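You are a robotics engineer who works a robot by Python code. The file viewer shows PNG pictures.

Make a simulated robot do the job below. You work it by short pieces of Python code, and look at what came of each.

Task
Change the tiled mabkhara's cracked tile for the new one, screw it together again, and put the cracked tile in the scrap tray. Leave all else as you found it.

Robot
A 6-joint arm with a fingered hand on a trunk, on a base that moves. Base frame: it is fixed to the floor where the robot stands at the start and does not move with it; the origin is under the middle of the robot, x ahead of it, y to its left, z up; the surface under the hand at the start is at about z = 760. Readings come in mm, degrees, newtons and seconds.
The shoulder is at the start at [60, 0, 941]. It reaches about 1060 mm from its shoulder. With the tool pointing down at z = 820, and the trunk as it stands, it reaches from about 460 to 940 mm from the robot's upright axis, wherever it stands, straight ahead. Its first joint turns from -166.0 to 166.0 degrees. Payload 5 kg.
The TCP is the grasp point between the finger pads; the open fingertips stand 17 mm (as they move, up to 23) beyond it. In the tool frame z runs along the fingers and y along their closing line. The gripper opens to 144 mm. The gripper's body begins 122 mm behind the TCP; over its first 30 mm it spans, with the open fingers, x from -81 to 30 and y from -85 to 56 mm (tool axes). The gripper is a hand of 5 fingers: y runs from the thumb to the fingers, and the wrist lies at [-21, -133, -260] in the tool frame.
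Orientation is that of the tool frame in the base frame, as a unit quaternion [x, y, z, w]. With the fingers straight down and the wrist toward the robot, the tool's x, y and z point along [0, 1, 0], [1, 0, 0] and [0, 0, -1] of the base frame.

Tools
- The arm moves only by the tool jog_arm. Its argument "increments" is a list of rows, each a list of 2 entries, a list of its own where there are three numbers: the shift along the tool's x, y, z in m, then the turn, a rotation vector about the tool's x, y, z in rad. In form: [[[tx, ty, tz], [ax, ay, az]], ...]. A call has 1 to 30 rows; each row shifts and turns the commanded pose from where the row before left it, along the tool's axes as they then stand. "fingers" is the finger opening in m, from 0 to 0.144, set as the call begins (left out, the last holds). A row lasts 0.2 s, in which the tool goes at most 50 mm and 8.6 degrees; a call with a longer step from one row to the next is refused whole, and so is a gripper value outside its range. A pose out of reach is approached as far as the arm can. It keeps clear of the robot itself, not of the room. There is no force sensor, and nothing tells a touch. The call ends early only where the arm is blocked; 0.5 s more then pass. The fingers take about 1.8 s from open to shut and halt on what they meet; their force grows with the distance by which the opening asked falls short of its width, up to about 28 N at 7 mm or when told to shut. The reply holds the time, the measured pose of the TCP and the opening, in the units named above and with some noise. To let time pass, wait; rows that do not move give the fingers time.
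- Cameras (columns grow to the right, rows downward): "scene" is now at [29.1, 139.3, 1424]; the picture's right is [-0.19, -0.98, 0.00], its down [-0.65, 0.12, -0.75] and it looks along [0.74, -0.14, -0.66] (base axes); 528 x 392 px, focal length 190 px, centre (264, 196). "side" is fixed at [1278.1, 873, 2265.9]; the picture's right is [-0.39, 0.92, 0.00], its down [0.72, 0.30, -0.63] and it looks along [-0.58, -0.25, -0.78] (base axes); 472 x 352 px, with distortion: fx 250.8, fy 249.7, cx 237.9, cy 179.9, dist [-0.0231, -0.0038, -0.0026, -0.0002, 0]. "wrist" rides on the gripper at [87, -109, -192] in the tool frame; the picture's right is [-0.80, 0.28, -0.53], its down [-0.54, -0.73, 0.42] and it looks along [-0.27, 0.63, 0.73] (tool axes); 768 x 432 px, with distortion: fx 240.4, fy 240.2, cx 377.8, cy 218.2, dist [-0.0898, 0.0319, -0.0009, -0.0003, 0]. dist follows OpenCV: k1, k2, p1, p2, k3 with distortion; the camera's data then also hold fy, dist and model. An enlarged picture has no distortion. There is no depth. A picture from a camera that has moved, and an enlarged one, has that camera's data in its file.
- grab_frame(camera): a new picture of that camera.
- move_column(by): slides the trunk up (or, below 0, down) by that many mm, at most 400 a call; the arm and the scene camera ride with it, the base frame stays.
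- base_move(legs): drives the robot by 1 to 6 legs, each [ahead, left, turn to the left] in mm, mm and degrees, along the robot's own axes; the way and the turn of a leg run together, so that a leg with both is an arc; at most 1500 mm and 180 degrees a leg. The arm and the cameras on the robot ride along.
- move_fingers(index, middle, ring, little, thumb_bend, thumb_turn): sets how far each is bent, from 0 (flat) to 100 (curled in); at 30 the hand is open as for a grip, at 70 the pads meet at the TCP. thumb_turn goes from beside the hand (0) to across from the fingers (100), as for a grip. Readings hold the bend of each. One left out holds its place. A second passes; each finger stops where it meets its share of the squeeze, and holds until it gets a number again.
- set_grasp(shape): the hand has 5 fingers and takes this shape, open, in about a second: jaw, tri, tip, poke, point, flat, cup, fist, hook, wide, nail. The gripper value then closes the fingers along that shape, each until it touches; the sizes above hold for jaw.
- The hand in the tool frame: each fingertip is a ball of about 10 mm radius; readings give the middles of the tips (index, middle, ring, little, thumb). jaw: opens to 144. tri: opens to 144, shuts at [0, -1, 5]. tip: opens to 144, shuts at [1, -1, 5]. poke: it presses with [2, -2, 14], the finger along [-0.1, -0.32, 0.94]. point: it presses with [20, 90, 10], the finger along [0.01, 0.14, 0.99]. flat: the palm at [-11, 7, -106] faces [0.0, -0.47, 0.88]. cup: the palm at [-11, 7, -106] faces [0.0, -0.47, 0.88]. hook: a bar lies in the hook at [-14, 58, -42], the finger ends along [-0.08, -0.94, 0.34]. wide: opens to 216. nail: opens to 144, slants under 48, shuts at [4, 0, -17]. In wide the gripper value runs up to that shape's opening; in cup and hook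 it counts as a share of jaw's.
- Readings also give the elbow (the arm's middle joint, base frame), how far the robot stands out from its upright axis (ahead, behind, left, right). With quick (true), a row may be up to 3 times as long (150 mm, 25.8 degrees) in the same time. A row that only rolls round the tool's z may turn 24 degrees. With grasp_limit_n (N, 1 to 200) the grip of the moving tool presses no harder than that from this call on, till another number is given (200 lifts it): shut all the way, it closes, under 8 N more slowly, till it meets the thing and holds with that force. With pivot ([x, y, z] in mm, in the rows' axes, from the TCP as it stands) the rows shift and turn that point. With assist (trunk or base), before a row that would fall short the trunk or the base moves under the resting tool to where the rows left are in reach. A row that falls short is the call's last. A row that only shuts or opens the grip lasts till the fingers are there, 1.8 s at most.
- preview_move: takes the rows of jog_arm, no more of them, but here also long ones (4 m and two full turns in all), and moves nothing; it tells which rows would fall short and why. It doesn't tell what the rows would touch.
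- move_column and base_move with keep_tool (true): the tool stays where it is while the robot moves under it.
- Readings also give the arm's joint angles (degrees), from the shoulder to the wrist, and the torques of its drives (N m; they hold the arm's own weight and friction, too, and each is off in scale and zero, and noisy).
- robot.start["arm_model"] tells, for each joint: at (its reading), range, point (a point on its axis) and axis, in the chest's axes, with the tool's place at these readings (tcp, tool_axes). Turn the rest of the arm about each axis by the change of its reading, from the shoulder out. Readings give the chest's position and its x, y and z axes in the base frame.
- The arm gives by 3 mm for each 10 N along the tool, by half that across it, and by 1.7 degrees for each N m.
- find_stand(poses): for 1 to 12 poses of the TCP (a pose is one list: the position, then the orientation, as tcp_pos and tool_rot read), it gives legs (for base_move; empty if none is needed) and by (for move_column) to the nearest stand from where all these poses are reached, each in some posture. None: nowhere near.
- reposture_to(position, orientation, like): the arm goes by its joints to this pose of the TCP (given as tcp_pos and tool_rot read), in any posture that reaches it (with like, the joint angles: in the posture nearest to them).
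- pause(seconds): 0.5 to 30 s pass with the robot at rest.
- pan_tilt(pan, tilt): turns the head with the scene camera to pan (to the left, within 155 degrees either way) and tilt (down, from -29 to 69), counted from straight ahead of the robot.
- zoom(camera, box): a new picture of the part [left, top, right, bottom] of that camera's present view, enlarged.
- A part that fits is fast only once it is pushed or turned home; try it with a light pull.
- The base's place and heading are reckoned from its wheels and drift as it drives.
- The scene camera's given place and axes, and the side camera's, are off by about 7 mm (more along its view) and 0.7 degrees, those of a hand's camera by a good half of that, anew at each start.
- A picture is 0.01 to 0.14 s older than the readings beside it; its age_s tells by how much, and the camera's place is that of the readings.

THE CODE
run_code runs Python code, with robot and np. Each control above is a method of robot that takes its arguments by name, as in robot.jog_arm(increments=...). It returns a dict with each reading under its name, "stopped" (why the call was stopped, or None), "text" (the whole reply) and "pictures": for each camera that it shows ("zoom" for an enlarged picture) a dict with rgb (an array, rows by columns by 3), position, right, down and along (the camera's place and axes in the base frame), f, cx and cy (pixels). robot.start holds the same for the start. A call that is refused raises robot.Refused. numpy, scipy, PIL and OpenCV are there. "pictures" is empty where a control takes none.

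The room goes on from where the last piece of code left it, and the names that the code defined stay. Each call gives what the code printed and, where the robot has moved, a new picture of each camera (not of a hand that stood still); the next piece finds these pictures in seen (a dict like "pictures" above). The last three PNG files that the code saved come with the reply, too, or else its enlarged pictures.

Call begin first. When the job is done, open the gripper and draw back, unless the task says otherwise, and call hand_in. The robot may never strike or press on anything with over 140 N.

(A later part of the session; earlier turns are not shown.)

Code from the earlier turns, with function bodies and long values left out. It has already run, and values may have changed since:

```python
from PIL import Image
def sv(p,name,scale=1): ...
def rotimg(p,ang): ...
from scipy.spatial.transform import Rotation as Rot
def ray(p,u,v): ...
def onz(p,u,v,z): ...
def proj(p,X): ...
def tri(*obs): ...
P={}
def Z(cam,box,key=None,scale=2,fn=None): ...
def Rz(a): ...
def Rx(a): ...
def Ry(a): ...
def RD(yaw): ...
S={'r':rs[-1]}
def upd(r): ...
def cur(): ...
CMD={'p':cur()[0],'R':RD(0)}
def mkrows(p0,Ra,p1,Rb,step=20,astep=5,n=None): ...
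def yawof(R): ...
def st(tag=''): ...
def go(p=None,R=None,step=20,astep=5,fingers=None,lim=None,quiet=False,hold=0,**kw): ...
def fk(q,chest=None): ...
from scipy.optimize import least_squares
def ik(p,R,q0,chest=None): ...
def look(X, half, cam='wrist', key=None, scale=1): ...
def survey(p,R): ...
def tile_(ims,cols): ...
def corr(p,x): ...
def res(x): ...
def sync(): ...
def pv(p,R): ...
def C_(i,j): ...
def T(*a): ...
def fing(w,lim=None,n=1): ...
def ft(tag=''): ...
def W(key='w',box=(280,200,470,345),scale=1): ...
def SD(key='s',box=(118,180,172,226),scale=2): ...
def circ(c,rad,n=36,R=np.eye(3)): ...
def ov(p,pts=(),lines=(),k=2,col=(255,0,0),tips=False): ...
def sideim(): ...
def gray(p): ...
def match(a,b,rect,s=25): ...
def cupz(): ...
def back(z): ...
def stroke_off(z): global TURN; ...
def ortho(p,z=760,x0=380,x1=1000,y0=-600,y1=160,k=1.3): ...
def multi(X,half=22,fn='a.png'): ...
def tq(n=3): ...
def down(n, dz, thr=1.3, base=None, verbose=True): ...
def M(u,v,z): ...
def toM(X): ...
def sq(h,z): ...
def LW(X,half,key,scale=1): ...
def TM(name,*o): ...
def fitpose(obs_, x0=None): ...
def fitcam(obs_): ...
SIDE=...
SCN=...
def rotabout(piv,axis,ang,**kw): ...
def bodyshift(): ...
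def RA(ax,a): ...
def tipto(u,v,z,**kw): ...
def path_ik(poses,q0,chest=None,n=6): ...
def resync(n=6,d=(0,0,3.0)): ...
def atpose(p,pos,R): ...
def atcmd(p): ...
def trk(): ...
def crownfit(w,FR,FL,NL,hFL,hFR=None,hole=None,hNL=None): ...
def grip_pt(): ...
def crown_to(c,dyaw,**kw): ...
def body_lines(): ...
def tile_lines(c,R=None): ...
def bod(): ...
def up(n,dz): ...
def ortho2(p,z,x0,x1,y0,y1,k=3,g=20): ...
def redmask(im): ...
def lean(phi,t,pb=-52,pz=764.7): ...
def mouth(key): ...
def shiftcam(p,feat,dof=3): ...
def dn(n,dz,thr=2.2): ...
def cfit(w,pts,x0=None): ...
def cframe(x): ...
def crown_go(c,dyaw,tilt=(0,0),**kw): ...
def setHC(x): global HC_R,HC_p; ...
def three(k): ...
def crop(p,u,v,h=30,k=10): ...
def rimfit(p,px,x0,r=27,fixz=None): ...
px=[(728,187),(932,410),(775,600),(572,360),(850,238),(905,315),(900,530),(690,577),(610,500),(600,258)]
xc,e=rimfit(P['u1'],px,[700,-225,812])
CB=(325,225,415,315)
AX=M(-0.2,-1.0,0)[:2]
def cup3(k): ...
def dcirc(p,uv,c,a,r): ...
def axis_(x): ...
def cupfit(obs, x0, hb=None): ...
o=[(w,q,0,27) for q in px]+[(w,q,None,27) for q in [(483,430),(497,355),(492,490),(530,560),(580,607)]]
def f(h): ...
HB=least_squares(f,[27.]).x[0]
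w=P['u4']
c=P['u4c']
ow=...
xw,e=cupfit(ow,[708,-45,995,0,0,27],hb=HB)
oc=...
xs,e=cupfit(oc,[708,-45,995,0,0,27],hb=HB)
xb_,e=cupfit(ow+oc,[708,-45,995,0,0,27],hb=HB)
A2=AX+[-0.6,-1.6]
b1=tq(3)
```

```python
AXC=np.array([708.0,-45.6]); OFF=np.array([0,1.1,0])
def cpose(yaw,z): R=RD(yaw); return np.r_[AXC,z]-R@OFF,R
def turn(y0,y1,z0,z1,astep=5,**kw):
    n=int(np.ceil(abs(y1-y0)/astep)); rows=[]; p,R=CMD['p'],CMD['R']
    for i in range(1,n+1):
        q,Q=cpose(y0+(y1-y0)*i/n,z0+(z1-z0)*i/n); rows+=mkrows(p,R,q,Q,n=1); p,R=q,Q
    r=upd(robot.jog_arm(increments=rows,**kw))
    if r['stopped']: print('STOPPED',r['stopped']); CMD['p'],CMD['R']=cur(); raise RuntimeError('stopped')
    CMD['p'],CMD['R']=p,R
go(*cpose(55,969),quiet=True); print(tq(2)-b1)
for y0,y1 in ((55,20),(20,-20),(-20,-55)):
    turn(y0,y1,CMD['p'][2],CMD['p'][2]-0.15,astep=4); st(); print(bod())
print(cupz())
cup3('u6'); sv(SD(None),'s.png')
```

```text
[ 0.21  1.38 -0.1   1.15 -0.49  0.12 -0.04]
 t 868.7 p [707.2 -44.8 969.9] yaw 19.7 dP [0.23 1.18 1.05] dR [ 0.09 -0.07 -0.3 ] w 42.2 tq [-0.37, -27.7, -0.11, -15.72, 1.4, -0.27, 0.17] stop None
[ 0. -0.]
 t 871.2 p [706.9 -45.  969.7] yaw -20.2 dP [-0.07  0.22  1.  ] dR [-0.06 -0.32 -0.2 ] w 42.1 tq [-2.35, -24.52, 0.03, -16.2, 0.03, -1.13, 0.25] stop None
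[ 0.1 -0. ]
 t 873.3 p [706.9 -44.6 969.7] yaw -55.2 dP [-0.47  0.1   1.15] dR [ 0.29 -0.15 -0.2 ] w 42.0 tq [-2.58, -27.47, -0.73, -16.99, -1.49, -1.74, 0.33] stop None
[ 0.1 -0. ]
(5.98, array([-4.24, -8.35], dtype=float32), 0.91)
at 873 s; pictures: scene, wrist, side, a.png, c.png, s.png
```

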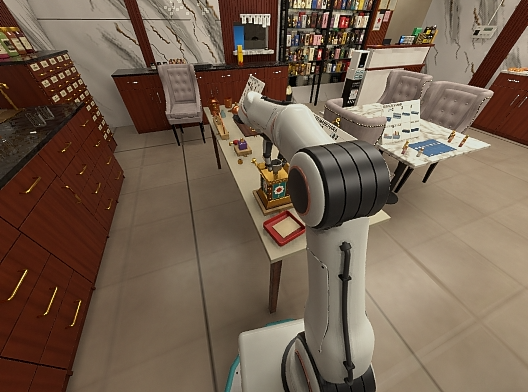

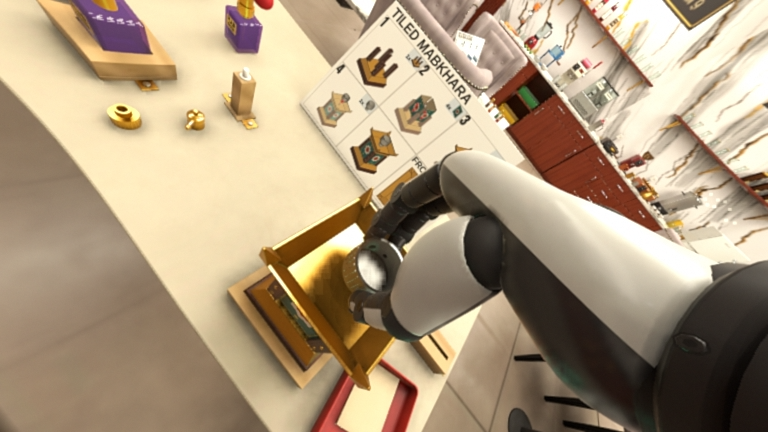

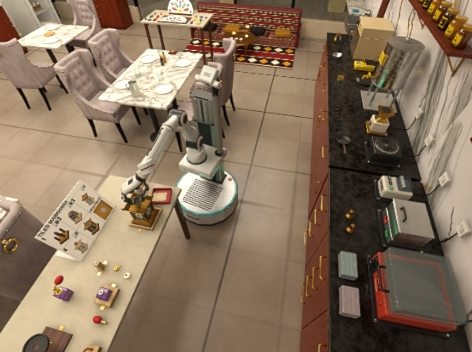

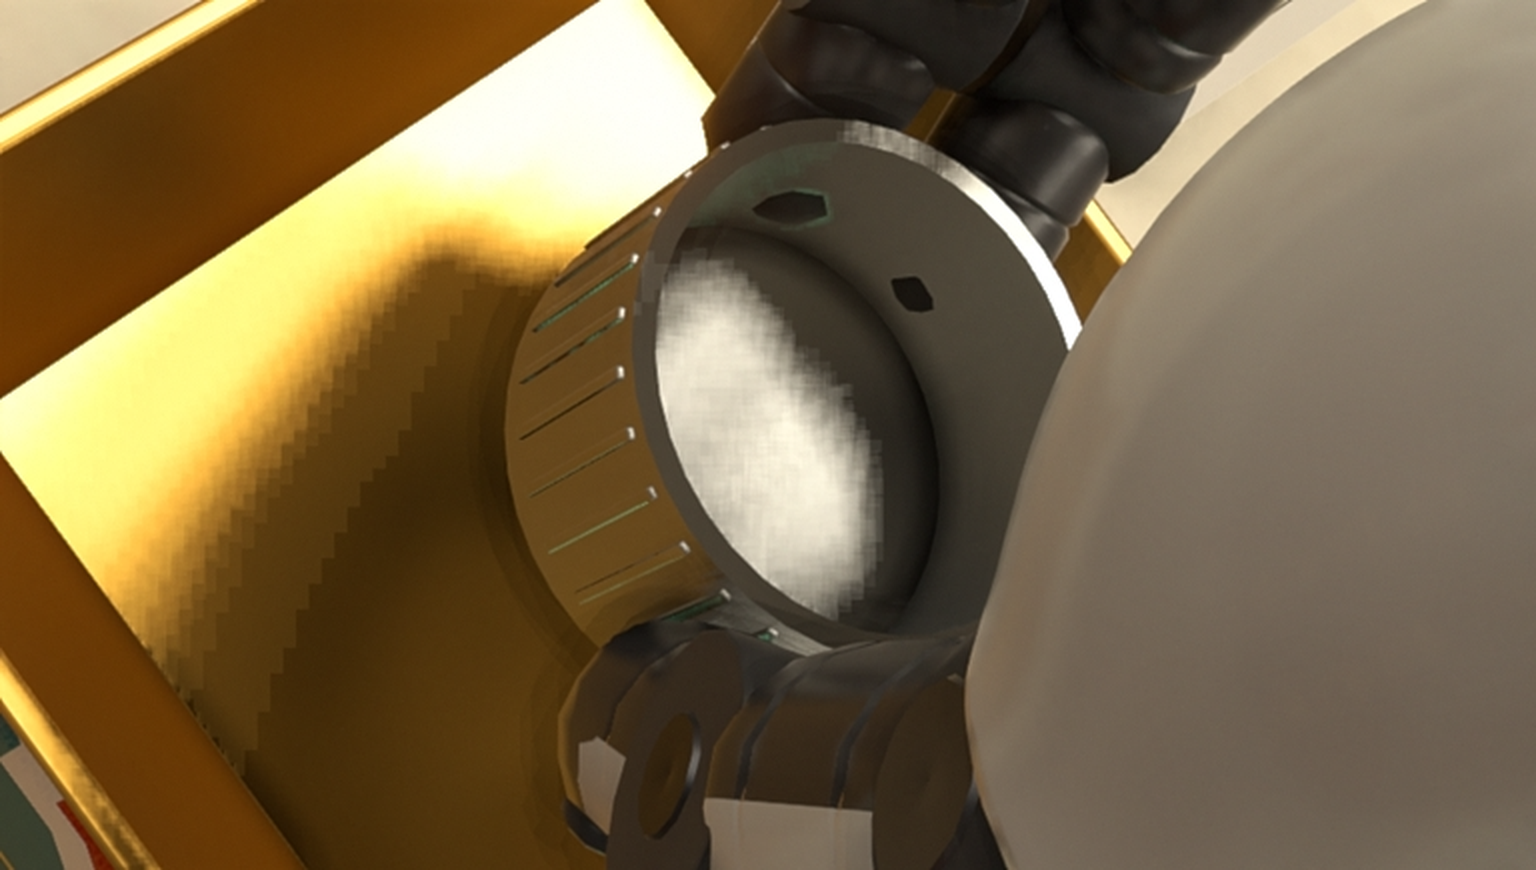

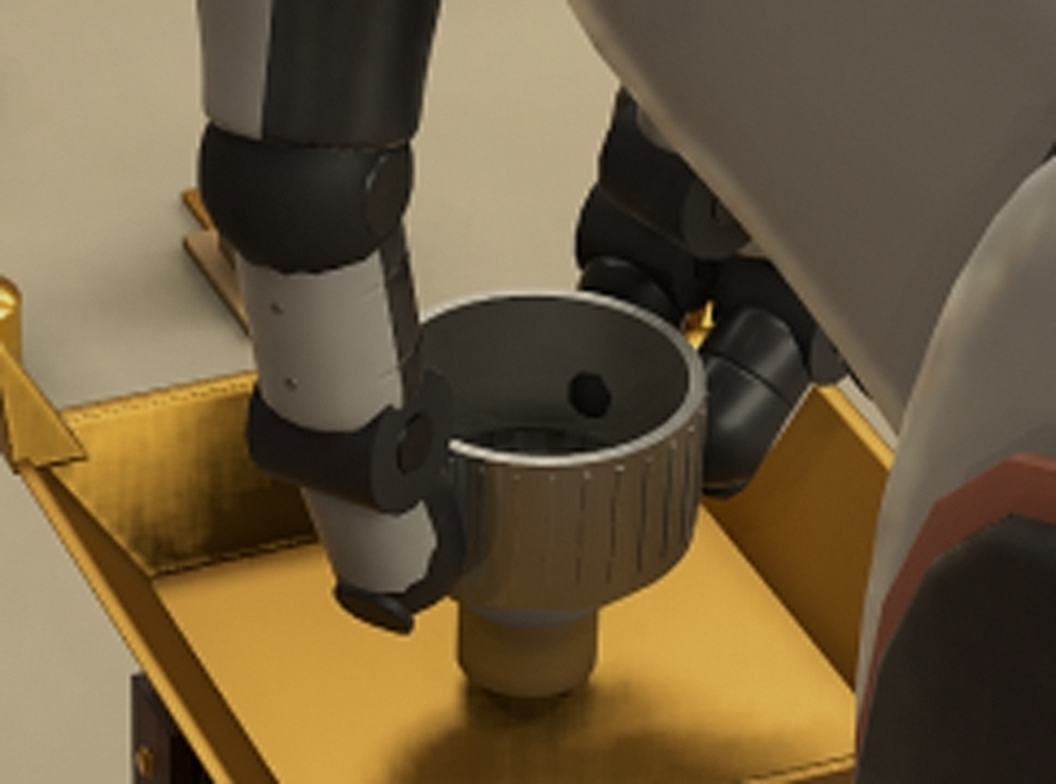

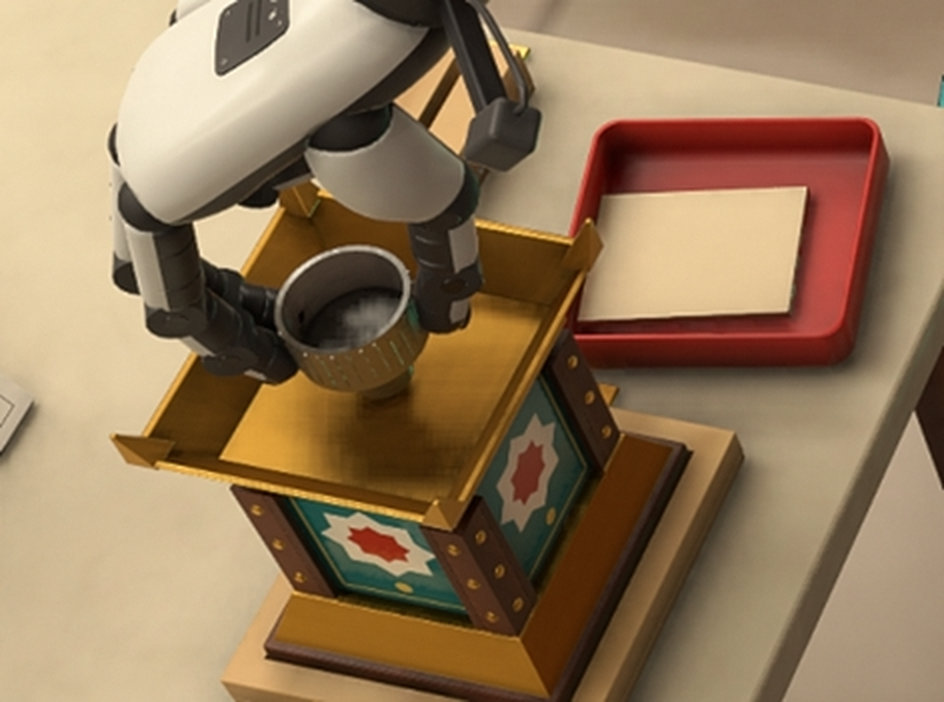

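```python
LOG=[]
def stroke(z,press=0.9,y0=55,y1=-55):
    turn(-55 if not LOG else LOG[-1]['y1'],y0,CMD['p'][2],z,astep=8,fingers=0.072)
    fing(0,lim=200)
    wa=W(None,CB,1)
    turn(y0,y1,z-0.3,z-press,astep=5)
    wb=W(None,CB,1); t=S['r']['joint torques']; p=cur()[0]
    cz=cupz(); a=bod()
    fing(72); cz2=cupz()
    LOG.append(dict(y1=y1,wa=wa,wb=wb,cz=cz2[0]))
    print(len(LOG),'z',round(z,1),p,'tq',t,'cupz',cz[0],cz2,'body',a)
    return cz2[0],a
fing(50); fing(72); print(cupz(),bod())
resync(4,d=(0,0,2))
z=969.0
for i in range(2):
    cz,a=stroke(z); z-=0.45
sv(SD(None),'s.png')
Image.fromarray(np.vstack([np.hstack([L['wa']['rgb'],L['wb']['rgb']]) for L in LOG[-2:]])).save('a.png')
```

```text
(6.02, array([-4.5 , -8.27], dtype=float32), 0.97) [ 0.1 -0. ]
resync [-0.92  1.37  0.3 ] [0.29 0.63 0.42] [ 0.05 -0.07 -0.17]
1 z 969.0 [706.5 -45.3 967.8] tq [0.17, -27.61, -0.5, -18.92, -2.52, -2.32, 0.39] cupz 5.41 (5.43, array([-3.92, -7.54], dtype=float32), 0.97) body [0. 0.]
2 z 968.5 [705.7 -43.9 968.5] tq [0.29, -27.45, -0.2, -18.52, -2.67, -2.36, 0.38] cupz 5.11 (5.06, array([-3.83, -6.94], dtype=float32), 0.98) body [-0.1  0.1]
at 901 s; pictures: scene, wrist, side, s.png, a.png
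```

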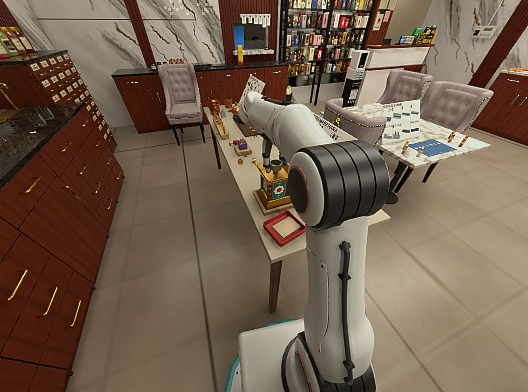

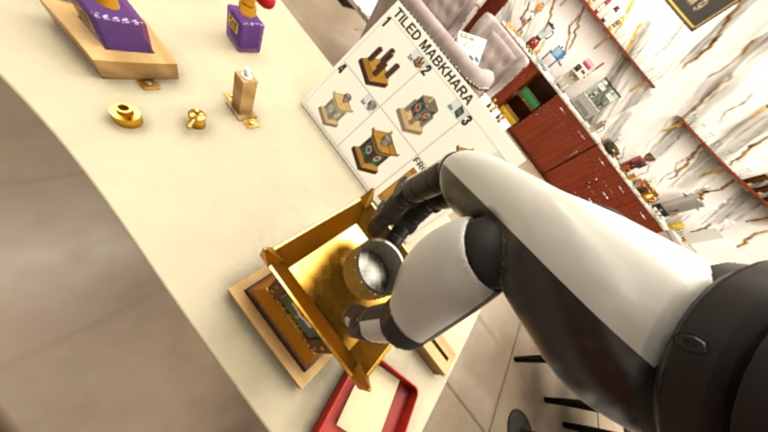

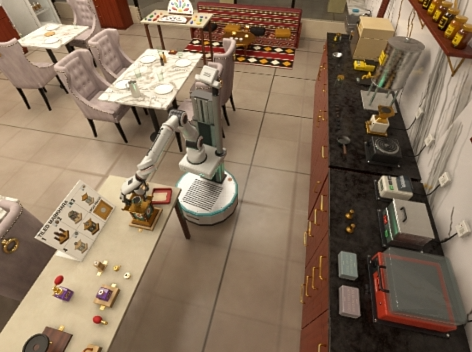

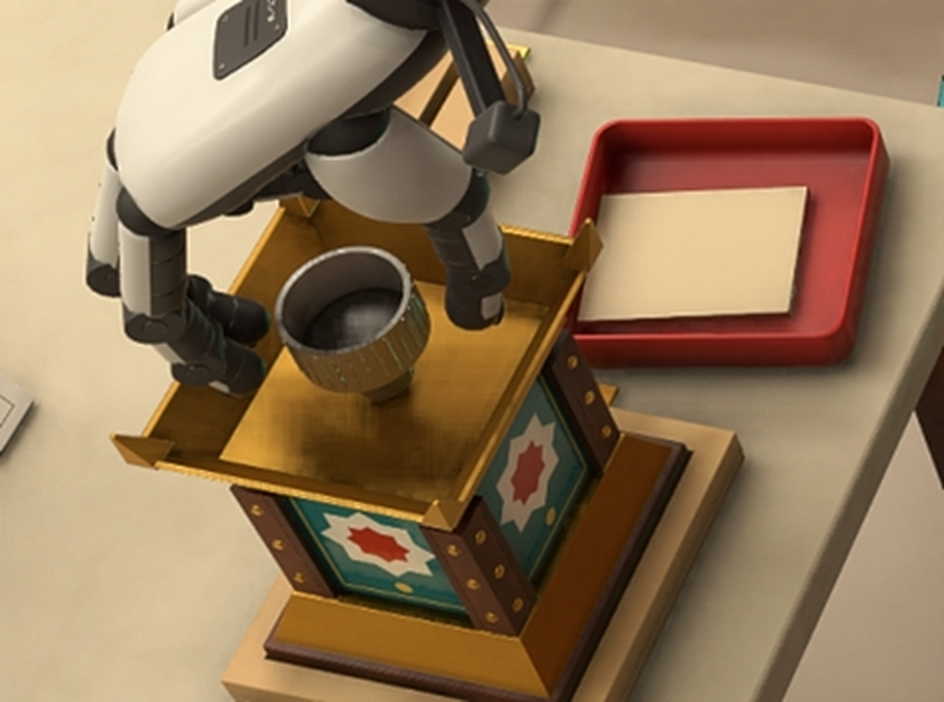

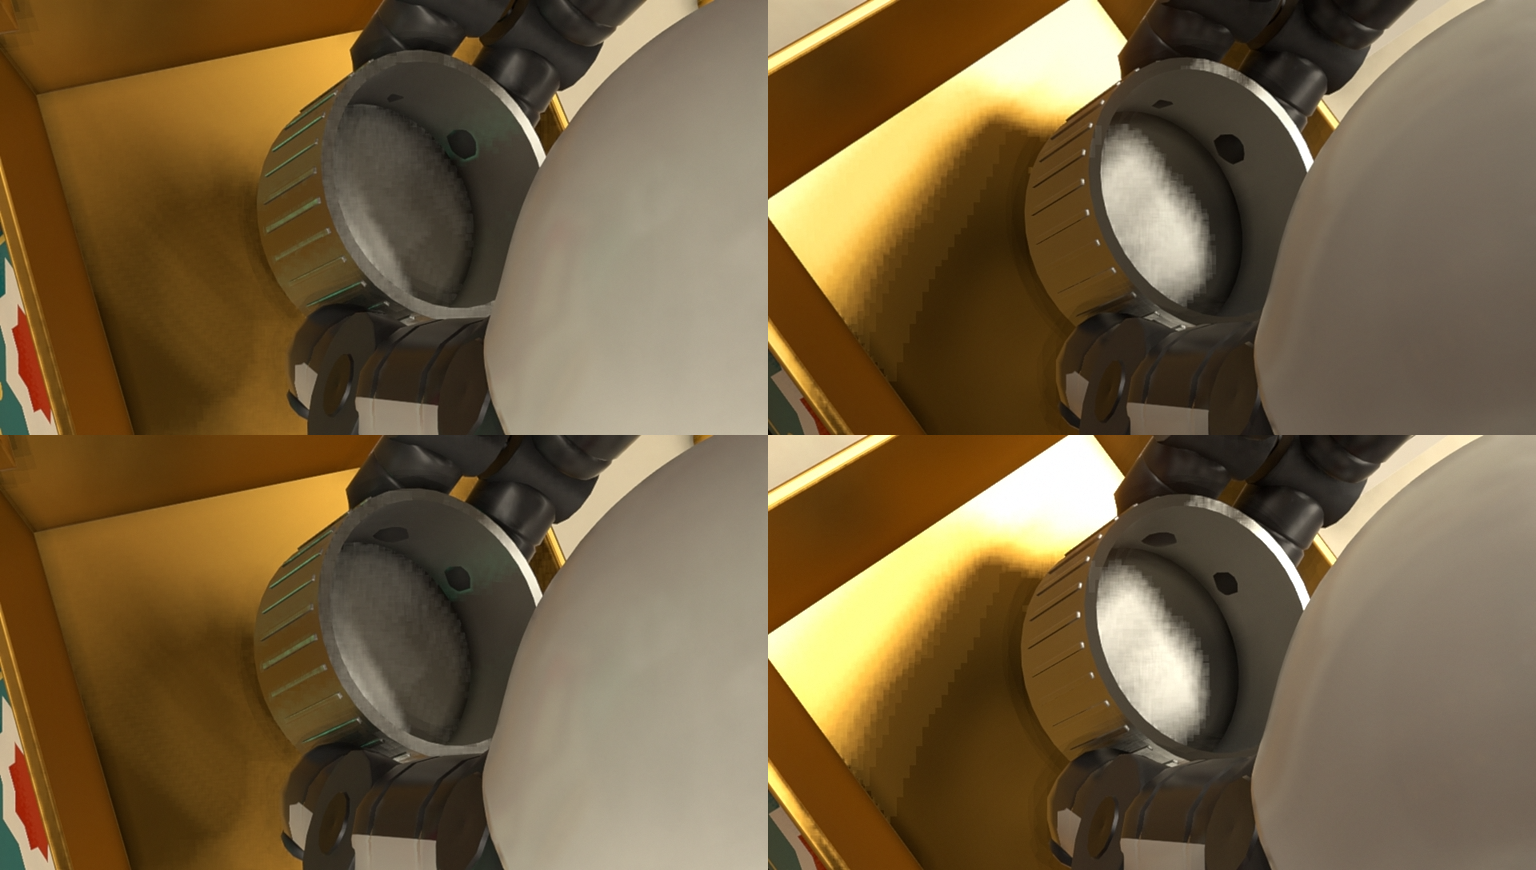

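```python
for i in range(8):
    cz,a=stroke(z); z=max(z-0.45,965.0)
    if np.abs(a).max()>1.0 or cz<1.0: break
sv(SD(None),'s.png')
Image.fromarray(np.vstack([np.hstack([L['wa']['rgb'],L['wb']['rgb']]) for L in LOG[-2:]])).save('a.png')
```

```text
3 z 968.1 [705.7 -45.2 967.9] tq [2.18, -26.99, -0.67, -18.26, -3.45, -2.73, 0.4] cupz 4.71 (4.74, array([-3.88, -6.32], dtype=float32), 0.97) body [-0.2  0.2]
4 z 967.6 [706.4 -44.4 967. ] tq [3.03, -27.12, -0.09, -18.04, -3.61, -2.48, 0.39] cupz 4.38 (4.31, array([-3.27, -5.89], dtype=float32), 0.96) body [-0.3  0.3]
5 z 967.2 [704.4 -44.4 968.9] tq [3.69, -27.0, 0.02, -18.3, -3.72, -2.48, 0.37] cupz 4.04 (3.96, array([-3.3 , -5.26], dtype=float32), 0.95) body [-0.4  0.4]
6 z 966.7 [705.3 -44.  966.8] tq [4.91, -27.05, -0.32, -18.02, -4.27, -2.39, 0.25] cupz 3.97 (3.35, array([-2.68, -4.5 ], dtype=float32), 0.95) body [-0.8  0.1]
7 z 966.3 [703.7 -44.  965.1] tq [5.32, -26.8, -0.33, -18.75, -4.53, -2.91, 0.36] cupz 3.59 (2.81, array([-2.61, -3.59], dtype=float32), 0.94) body [-0.8  0.5]
8 z 965.8 [705.8 -45.9 966.7] tq [6.08, -26.02, -0.35, -17.11, -4.6, -2.32, 0.25] cupz 5.51 (2.28, array([-2.18, -2.88], dtype=float32), 0.95) body [-2.8  0.2]
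at 973 s; pictures: scene, wrist, side, s.png, a.png
```

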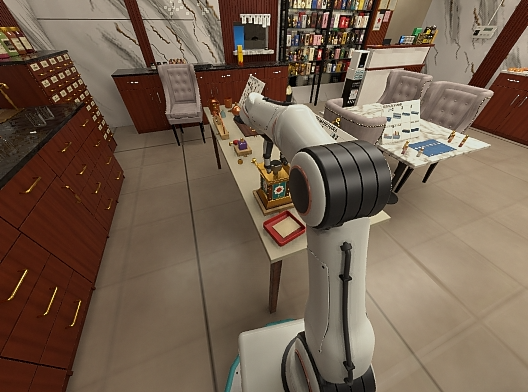

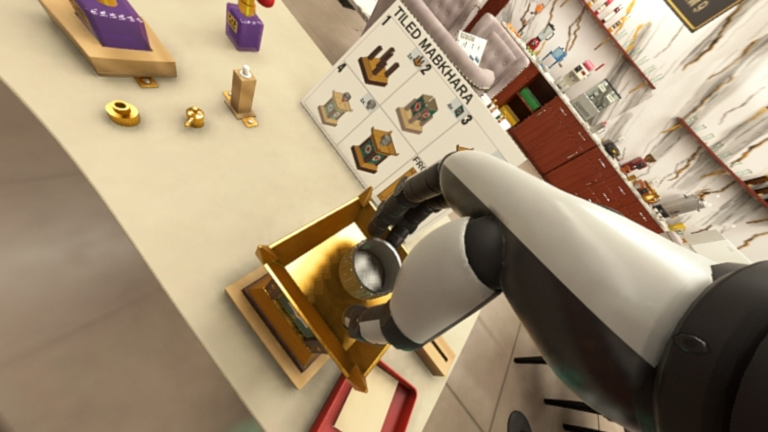

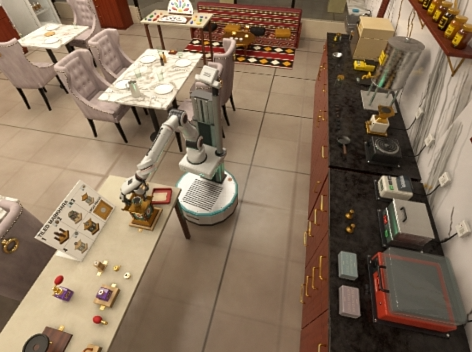

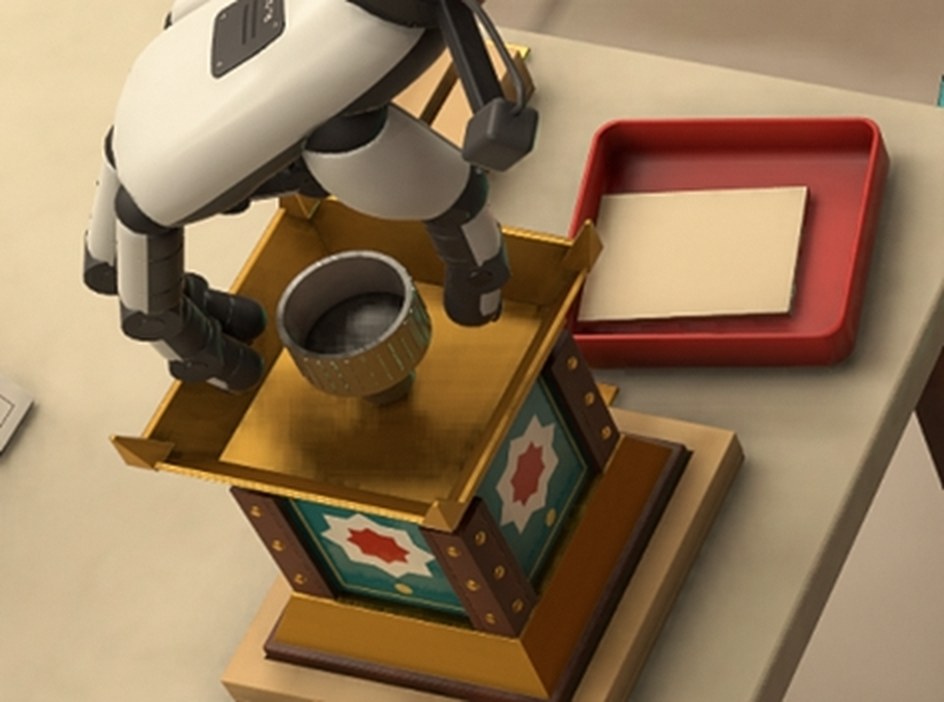

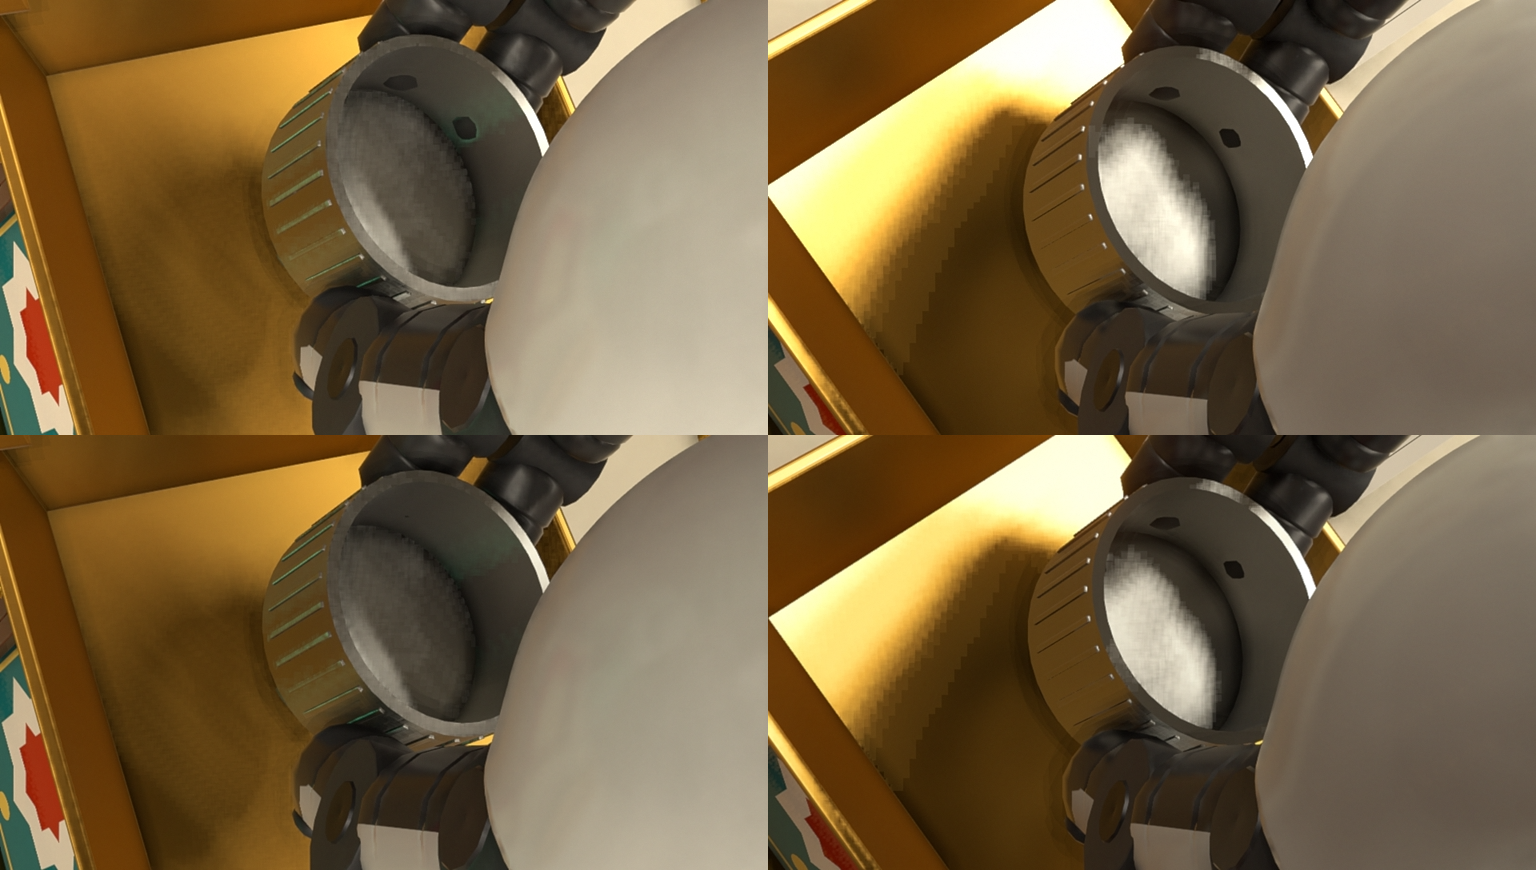

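```python
print('body now',bod(),match(P['s_init'],SD(None),(225,500,330,680),s=15))
resync(8,d=(0,0,2))
go(*cpose(-55,966.0))
P['u7']=atcmd(W(None,CB,2)); sv(P['u7'],'a.png')
turn(-55,55,966,966,astep=8,fingers=0.072)
resync(8,d=(0,0,2))
go(*cpose(55,966.0))
P['u8']=atcmd(W(None,CB,2)); sv(P['u8'],'b.png')
```

```text
body now [-0.3  1. ] (array([-0.63, -0.35], dtype=float32), 0.9939267635345459)
resync [-1.87 -4.43  1.16] [0.46 0.39 0.81] [ 0.14 -0.07  0.28]
 t 977.3 p [708.1 -43.9 966.7] yaw -54.7 dP [0.73 0.8  0.7 ] dR [ 0.14 -0.07  0.28] w 71.5 tq [0.48, -28.08, -0.43, -16.64, -2.06, -1.46, 0.13] stop None
resync [-0.04 -0.36  0.24] [0.47 0.27 0.7 ] [ 0.08 -0.22 -0.17]
 t 985.7 p [706.4 -47.8 966.1] yaw 55.2 dP [-0.97 -1.3   0.1 ] dR [-0.29  0.21  0.2 ] w 71.5 tq [-0.18, -30.8, -0.45, -16.36, 2.37, 0.49, 0.17] stop None
at 986 s; pictures: scene, wrist, side, a.png, b.png
```

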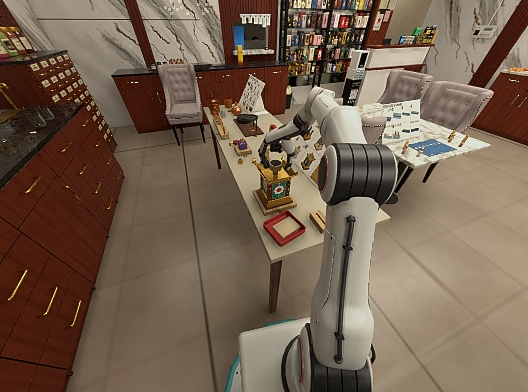

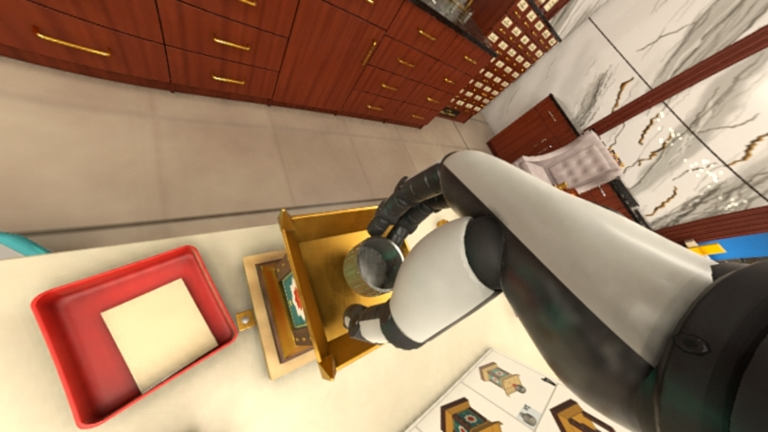

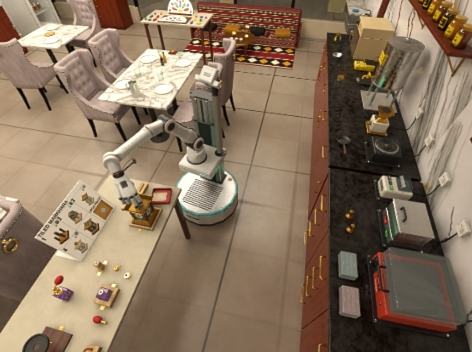

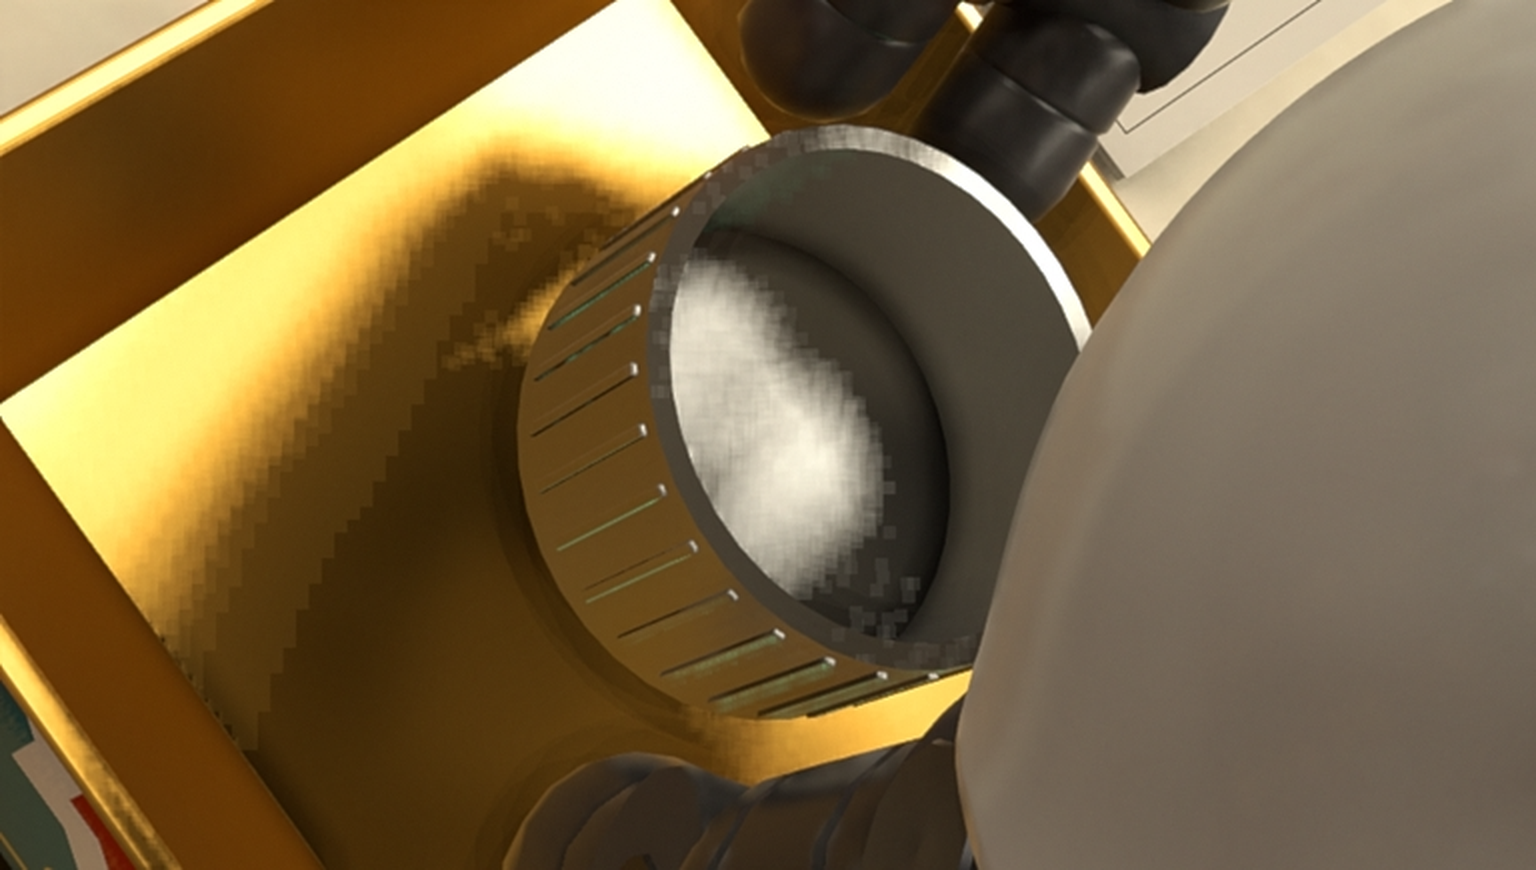

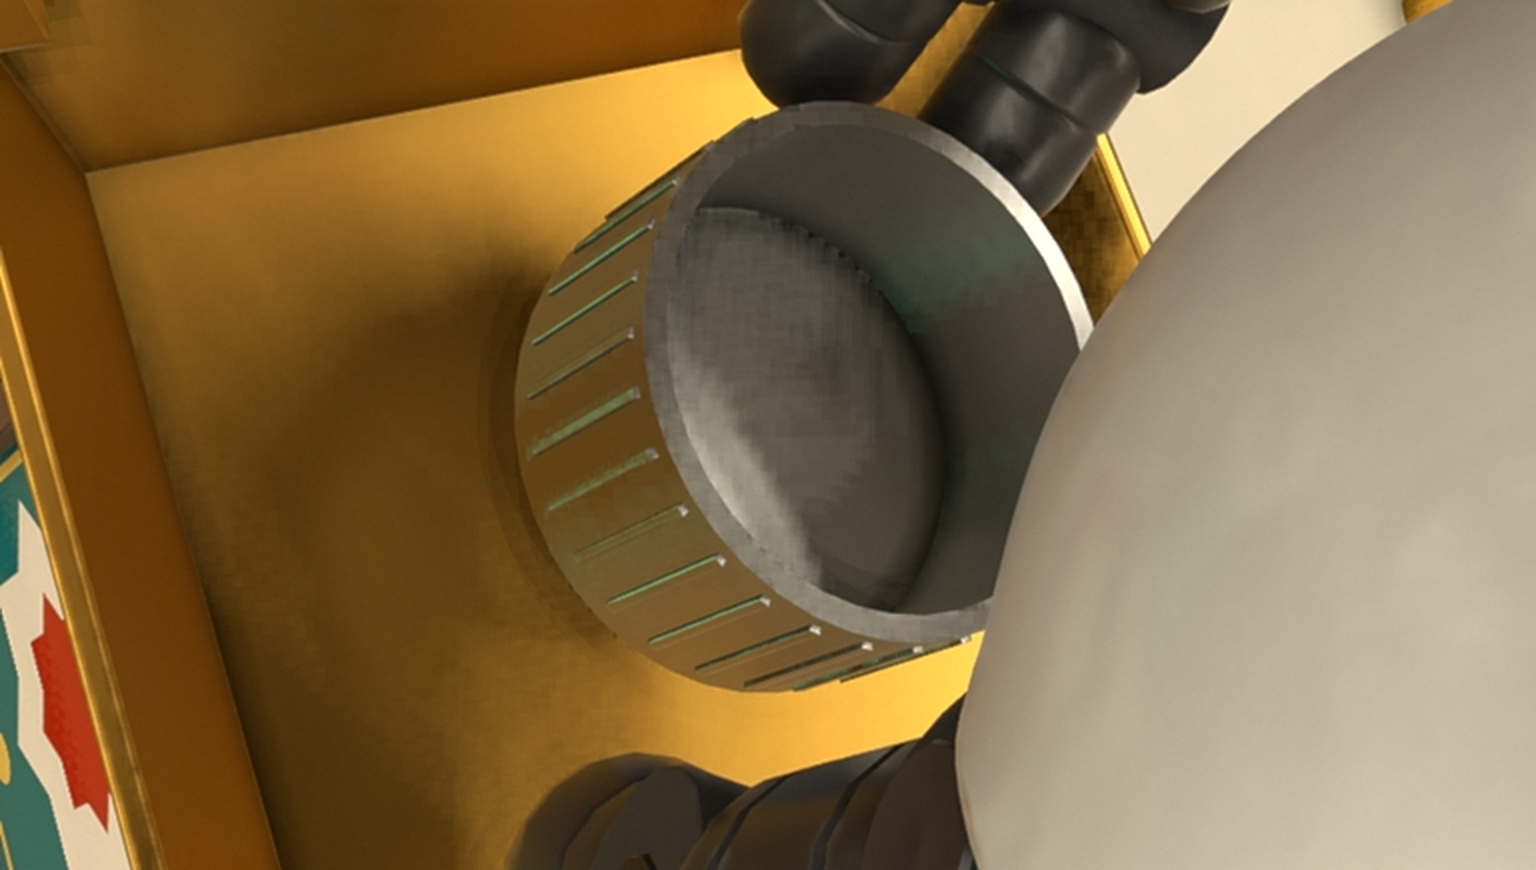

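```python
pa=[(845,124),(920,140),(1000,190),(1060,262),(1092,328),(650,340),(663,455),(712,555),(790,628),(900,671),(683,208)]
pb=[(835,101),(915,118),(1000,170),(1060,245),(1094,320),(643,320),(658,432),(706,530),(790,605),(900,642),(678,185)]
pn=[(830,113),(900,128),(980,176),(1050,260),(1082,328),(639,340),(652,450),(700,548),(780,618),(860,642),(668,200)]
for nm,k,pp,dz in (('free','u4',pn,11.0),('-55','u7',pa,11.8),('55','u8',pb,11.8)):
    w=P[k]; x,e=rimfit(w,pp,np.r_[w['tcp'][:2],w['tcp'][2]+dz],fixz=w['tcp'][2]+dz); x2,e2=rimfit(w,pp,np.r_[w['tcp'][:2],w['tcp'][2]+dz])
    print(nm,x,w['R'].T@(x-w['tcp']),'| free z',x2,w['R'].T@(x2-w['tcp']))
```

```text
free [709.02 -43.48 995.  ] [  0.09   1.94 -11.  ] | free z [708.55 -43.7  995.71] [  0.35   1.49 -11.71]
-55 [706.83 -46.43 977.8 ] [ -1.43   1.11 -11.8 ] | free z [706.74 -44.95 979.8 ] [ -0.66  -0.16 -13.8 ]
55 [709.23 -43.89 977.8 ] [ -0.03   3.21 -11.8 ] | free z [707.26 -44.76 980.69] [  1.09   1.36 -14.69]
at 986 s; pictures: none, as the robot has not moved
```

```python
AXC=np.array([707.6,-45.1])
def stroke2(z,back=True,press=0.7):
    if back:
        turn(-55,55,CMD['p'][2],z,astep=8,fingers=0.072); resync(6,d=(0,0,2))
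    go(*cpose(55,z),quiet=True)
    fing(0,lim=200); wa=W(None,CB,1); T=[]
    for y0,y1,f0,f1 in ((55,0,0.2,0.6),(0,-55,0.6,1)):
        turn(y0,y1,z-f0*press,z-f1*press,astep=5); T.append(S['r']['joint torques']); a=bod()
        if np.abs(a-B0).max()>1.5: print('body moves',a); break
    wb=W(None,CB,1); p=cur()[0]; cz=cupz(); fing(72); cz2=cupz()
    LOG.append(dict(y1=y1,wa=wa,wb=wb,cz=cz2[0]))
    print(len(LOG),p,T,'cupz',cz[0],cz2,'body',a,bod())
    return cz2[0],y1,np.abs(a-B0).max()
B0=bod(); z=966.5
for i in range(3):
    cz,y1,m=stroke2(z,back=i>0); z-=0.45
    if y1!=-55 or m>1.5: break
Image.fromarray(np.vstack([np.hstack([L['wa']['rgb'],L['wb']['rgb']]) for L in LOG[-3:]])).save('a.png')
```

```text
9 [705.7 -44.4 966.5] [[-0.41, -26.61, -0.31, -17.59, 0.43, -1.53, 0.17], [-1.46, -27.8, -0.39, -17.22, -1.87, -1.38, 0.13]] cupz 1.91 (1.92, array([-2.23, -2.2 ], dtype=float32), 0.97) body [-0.3  1. ] [-0.3  1. ]
resync [-0.84 -0.72  0.63] [0.31 0.95 0.36] [-0.26  0.32  0.31]
10 [707.2 -43.6 966.5] [[0.15, -26.22, -0.37, -17.35, 0.41, -1.92, 0.19], [-1.05, -27.01, -0.23, -16.48, -1.73, -1.29, 0.18]] cupz 1.55 (1.4, array([-1.64, -1.61], dtype=float32), 0.97) body [-0.3  1. ] [-0.3  1. ]
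resync [ 0.23 -0.72  0.25] [0.38 0.63 0.44] [-0.05  0.23 -0.14]
11 [707.1 -43.5 965.3] [[0.23, -26.01, -0.41, -17.96, 0.39, -1.98, 0.16], [-1.08, -27.85, -0.32, -17.62, -1.87, -1.21, 0.19]] cupz 1.24 (1.08, array([-1.64, -1.03], dtype=float32), 0.97) body [-0.3  1. ] [-0.3  1. ]
at 1026 s; pictures: scene, wrist, side, a.png
```

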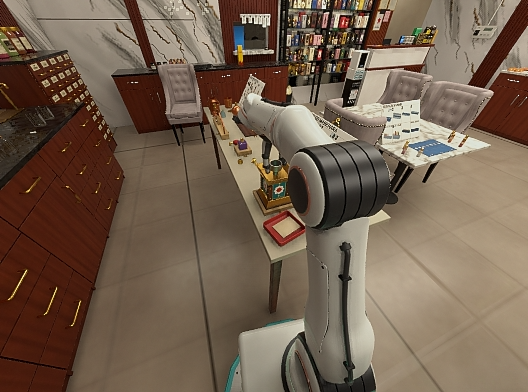

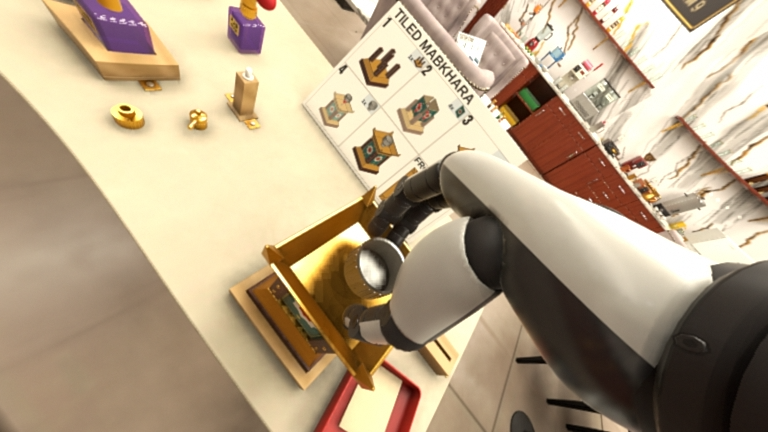

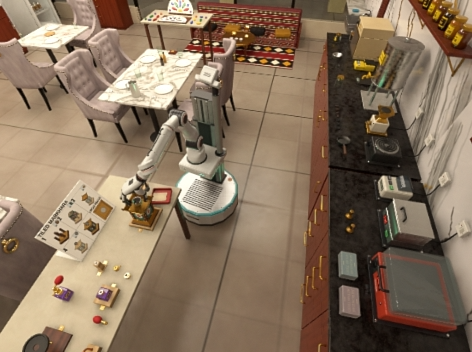

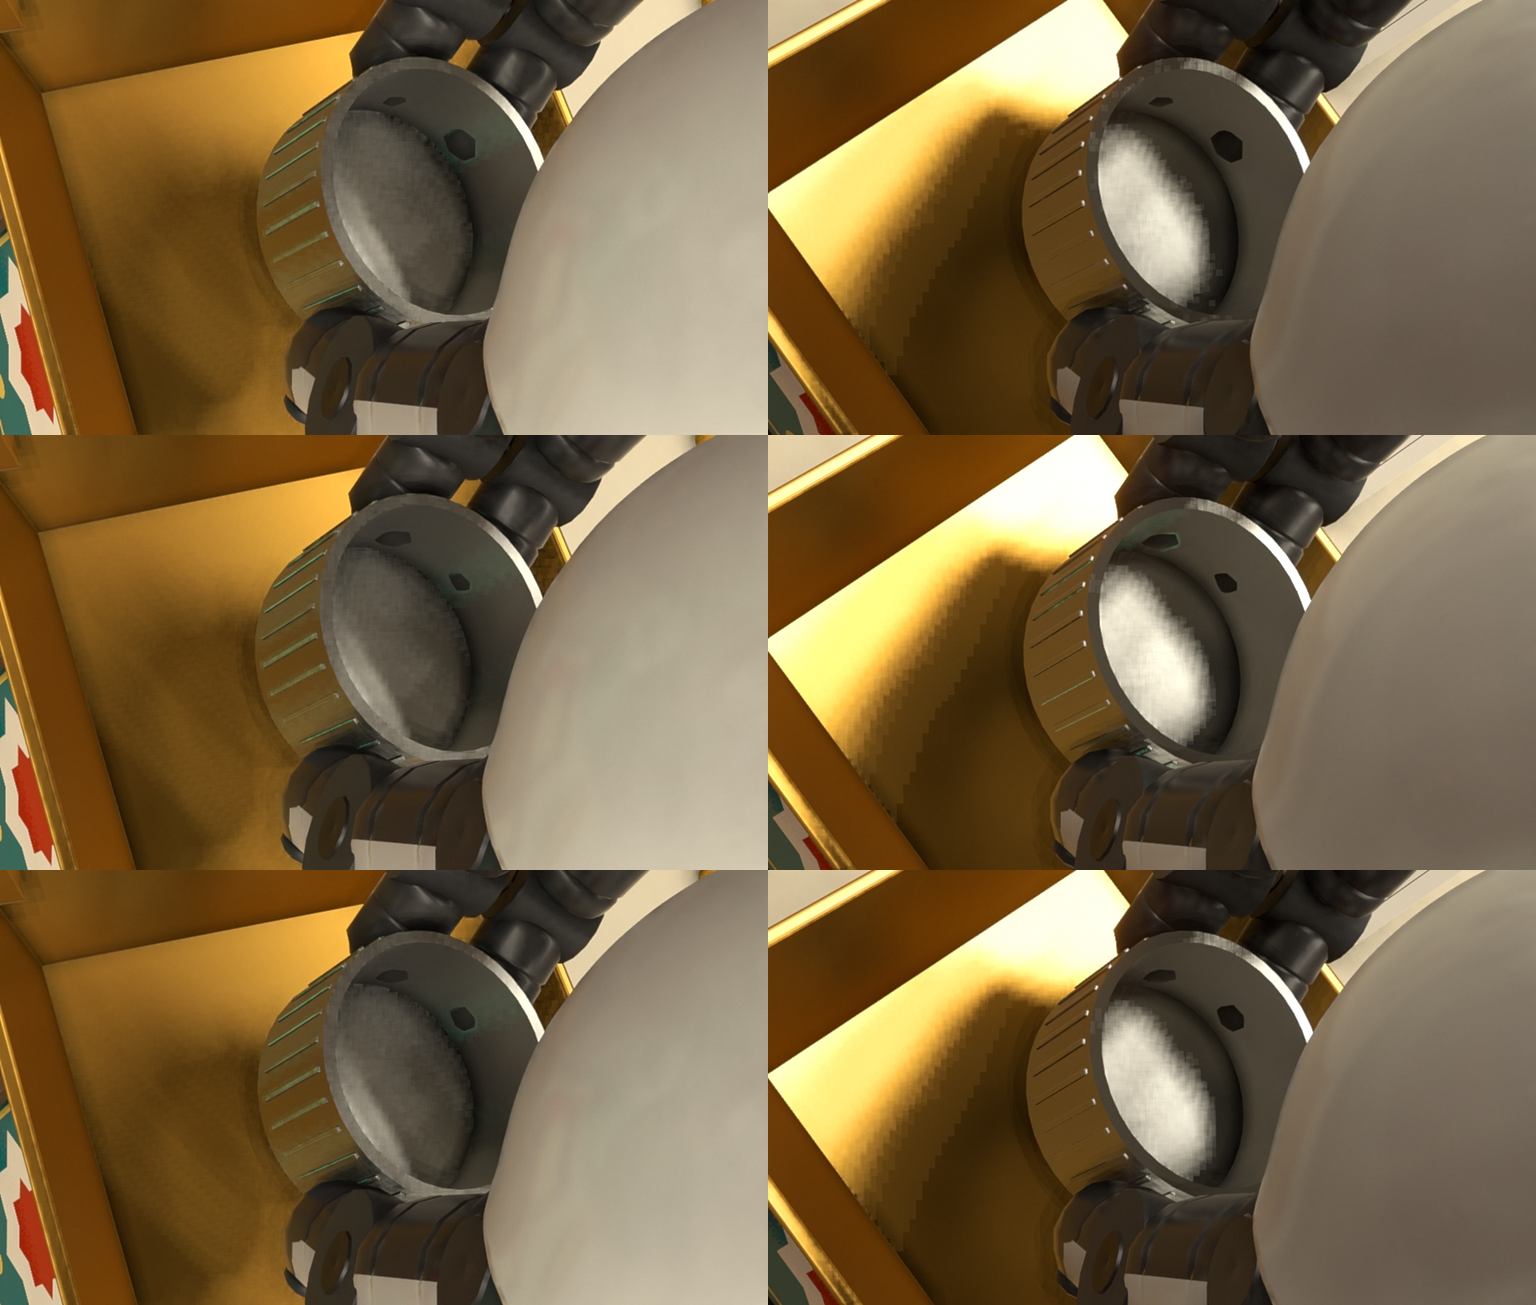

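```python
def slow(z,y0=55,y1=-55,dy=10,tmax=0.55):
    y=y0; wa=W(None,CB,1)
    while y>y1:
        turn(y,y-dy,z,z,astep=2.5); y-=dy; t=tq(2); a=bod(); p,R=cur()
        print(y,t,'yaw err',round(np.degrees(Rot.from_matrix(R@CMD['R'].T).as_rotvec()[2]),2),a,S['r']['width'])
        if abs(t[6]-0.15)>tmax or np.abs(a-B0).max()>2: break
    wb=W(None,CB,1); Image.fromarray(np.hstack([wa['rgb'],wb['rgb']])).save('a.png')
    return y
z=965.5
turn(-55,55,CMD['p'][2],z,astep=8,fingers=0.072); resync(6,d=(0,0,2)); go(*cpose(55,z),quiet=True)
fing(0,lim=200)
y=slow(z-0.4)
print(cupz())
```

```text
resync [ 0.3  -0.35  0.18] [0.47 0.62 0.36] [-0.14 -0.07  0.09]
45 [ -0.47 -29.99  -0.38 -16.2    2.3    0.41   0.16] yaw err 0.33 [-0.3  0.9] 43.8
35 [  0.09 -28.76  -0.38 -16.69   1.95  -0.2    0.17] yaw err 0.08 [-0.3  1. ] 43.6
25 [ -0.83 -27.73  -0.33 -16.96   1.8   -0.66   0.17] yaw err 0.07 [-0.3  1. ] 43.6
15 [ -0.9  -27.23  -0.67 -17.45   1.42  -1.2    0.2 ] yaw err 0.37 [-0.2  0.9] 44.2
5 [  1.54 -26.37  -0.21 -17.65   0.15  -1.9   -0.01] yaw err 0.51 [-0.3  0.9] 44.0
-5 [  1.5  -25.99  -0.3  -17.27  -0.45  -2.14   0.05] yaw err 0.38 [-0.3  0.9] 44.0
-15 [  1.83 -25.19  -0.38 -17.8   -1.33  -1.98   0.01] yaw err 0.14 [-0.3  1. ] 44.0
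-25 [  1.69 -25.5   -0.21 -17.59  -1.58  -1.88   0.05] yaw err 0.25 [-0.3  1. ] 44.3
-35 [  1.93 -25.8   -0.46 -17.48  -2.    -1.75   0.06] yaw err 0.28 [-0.3  1. ] 44.2
-45 [  1.77 -26.28  -0.14 -16.91  -2.44  -1.39   0.06] yaw err 0.03 [-0.3  1. ] 44.2
-55 [  1.38 -27.55  -0.43 -16.62  -2.66  -1.14   0.09] yaw err 0.02 [-0.3  1. ] 44.2
(0.8, array([-0.95, -0.91], dtype=float32), 0.92)
at 1053 s; pictures: scene, wrist, side, a.png
```

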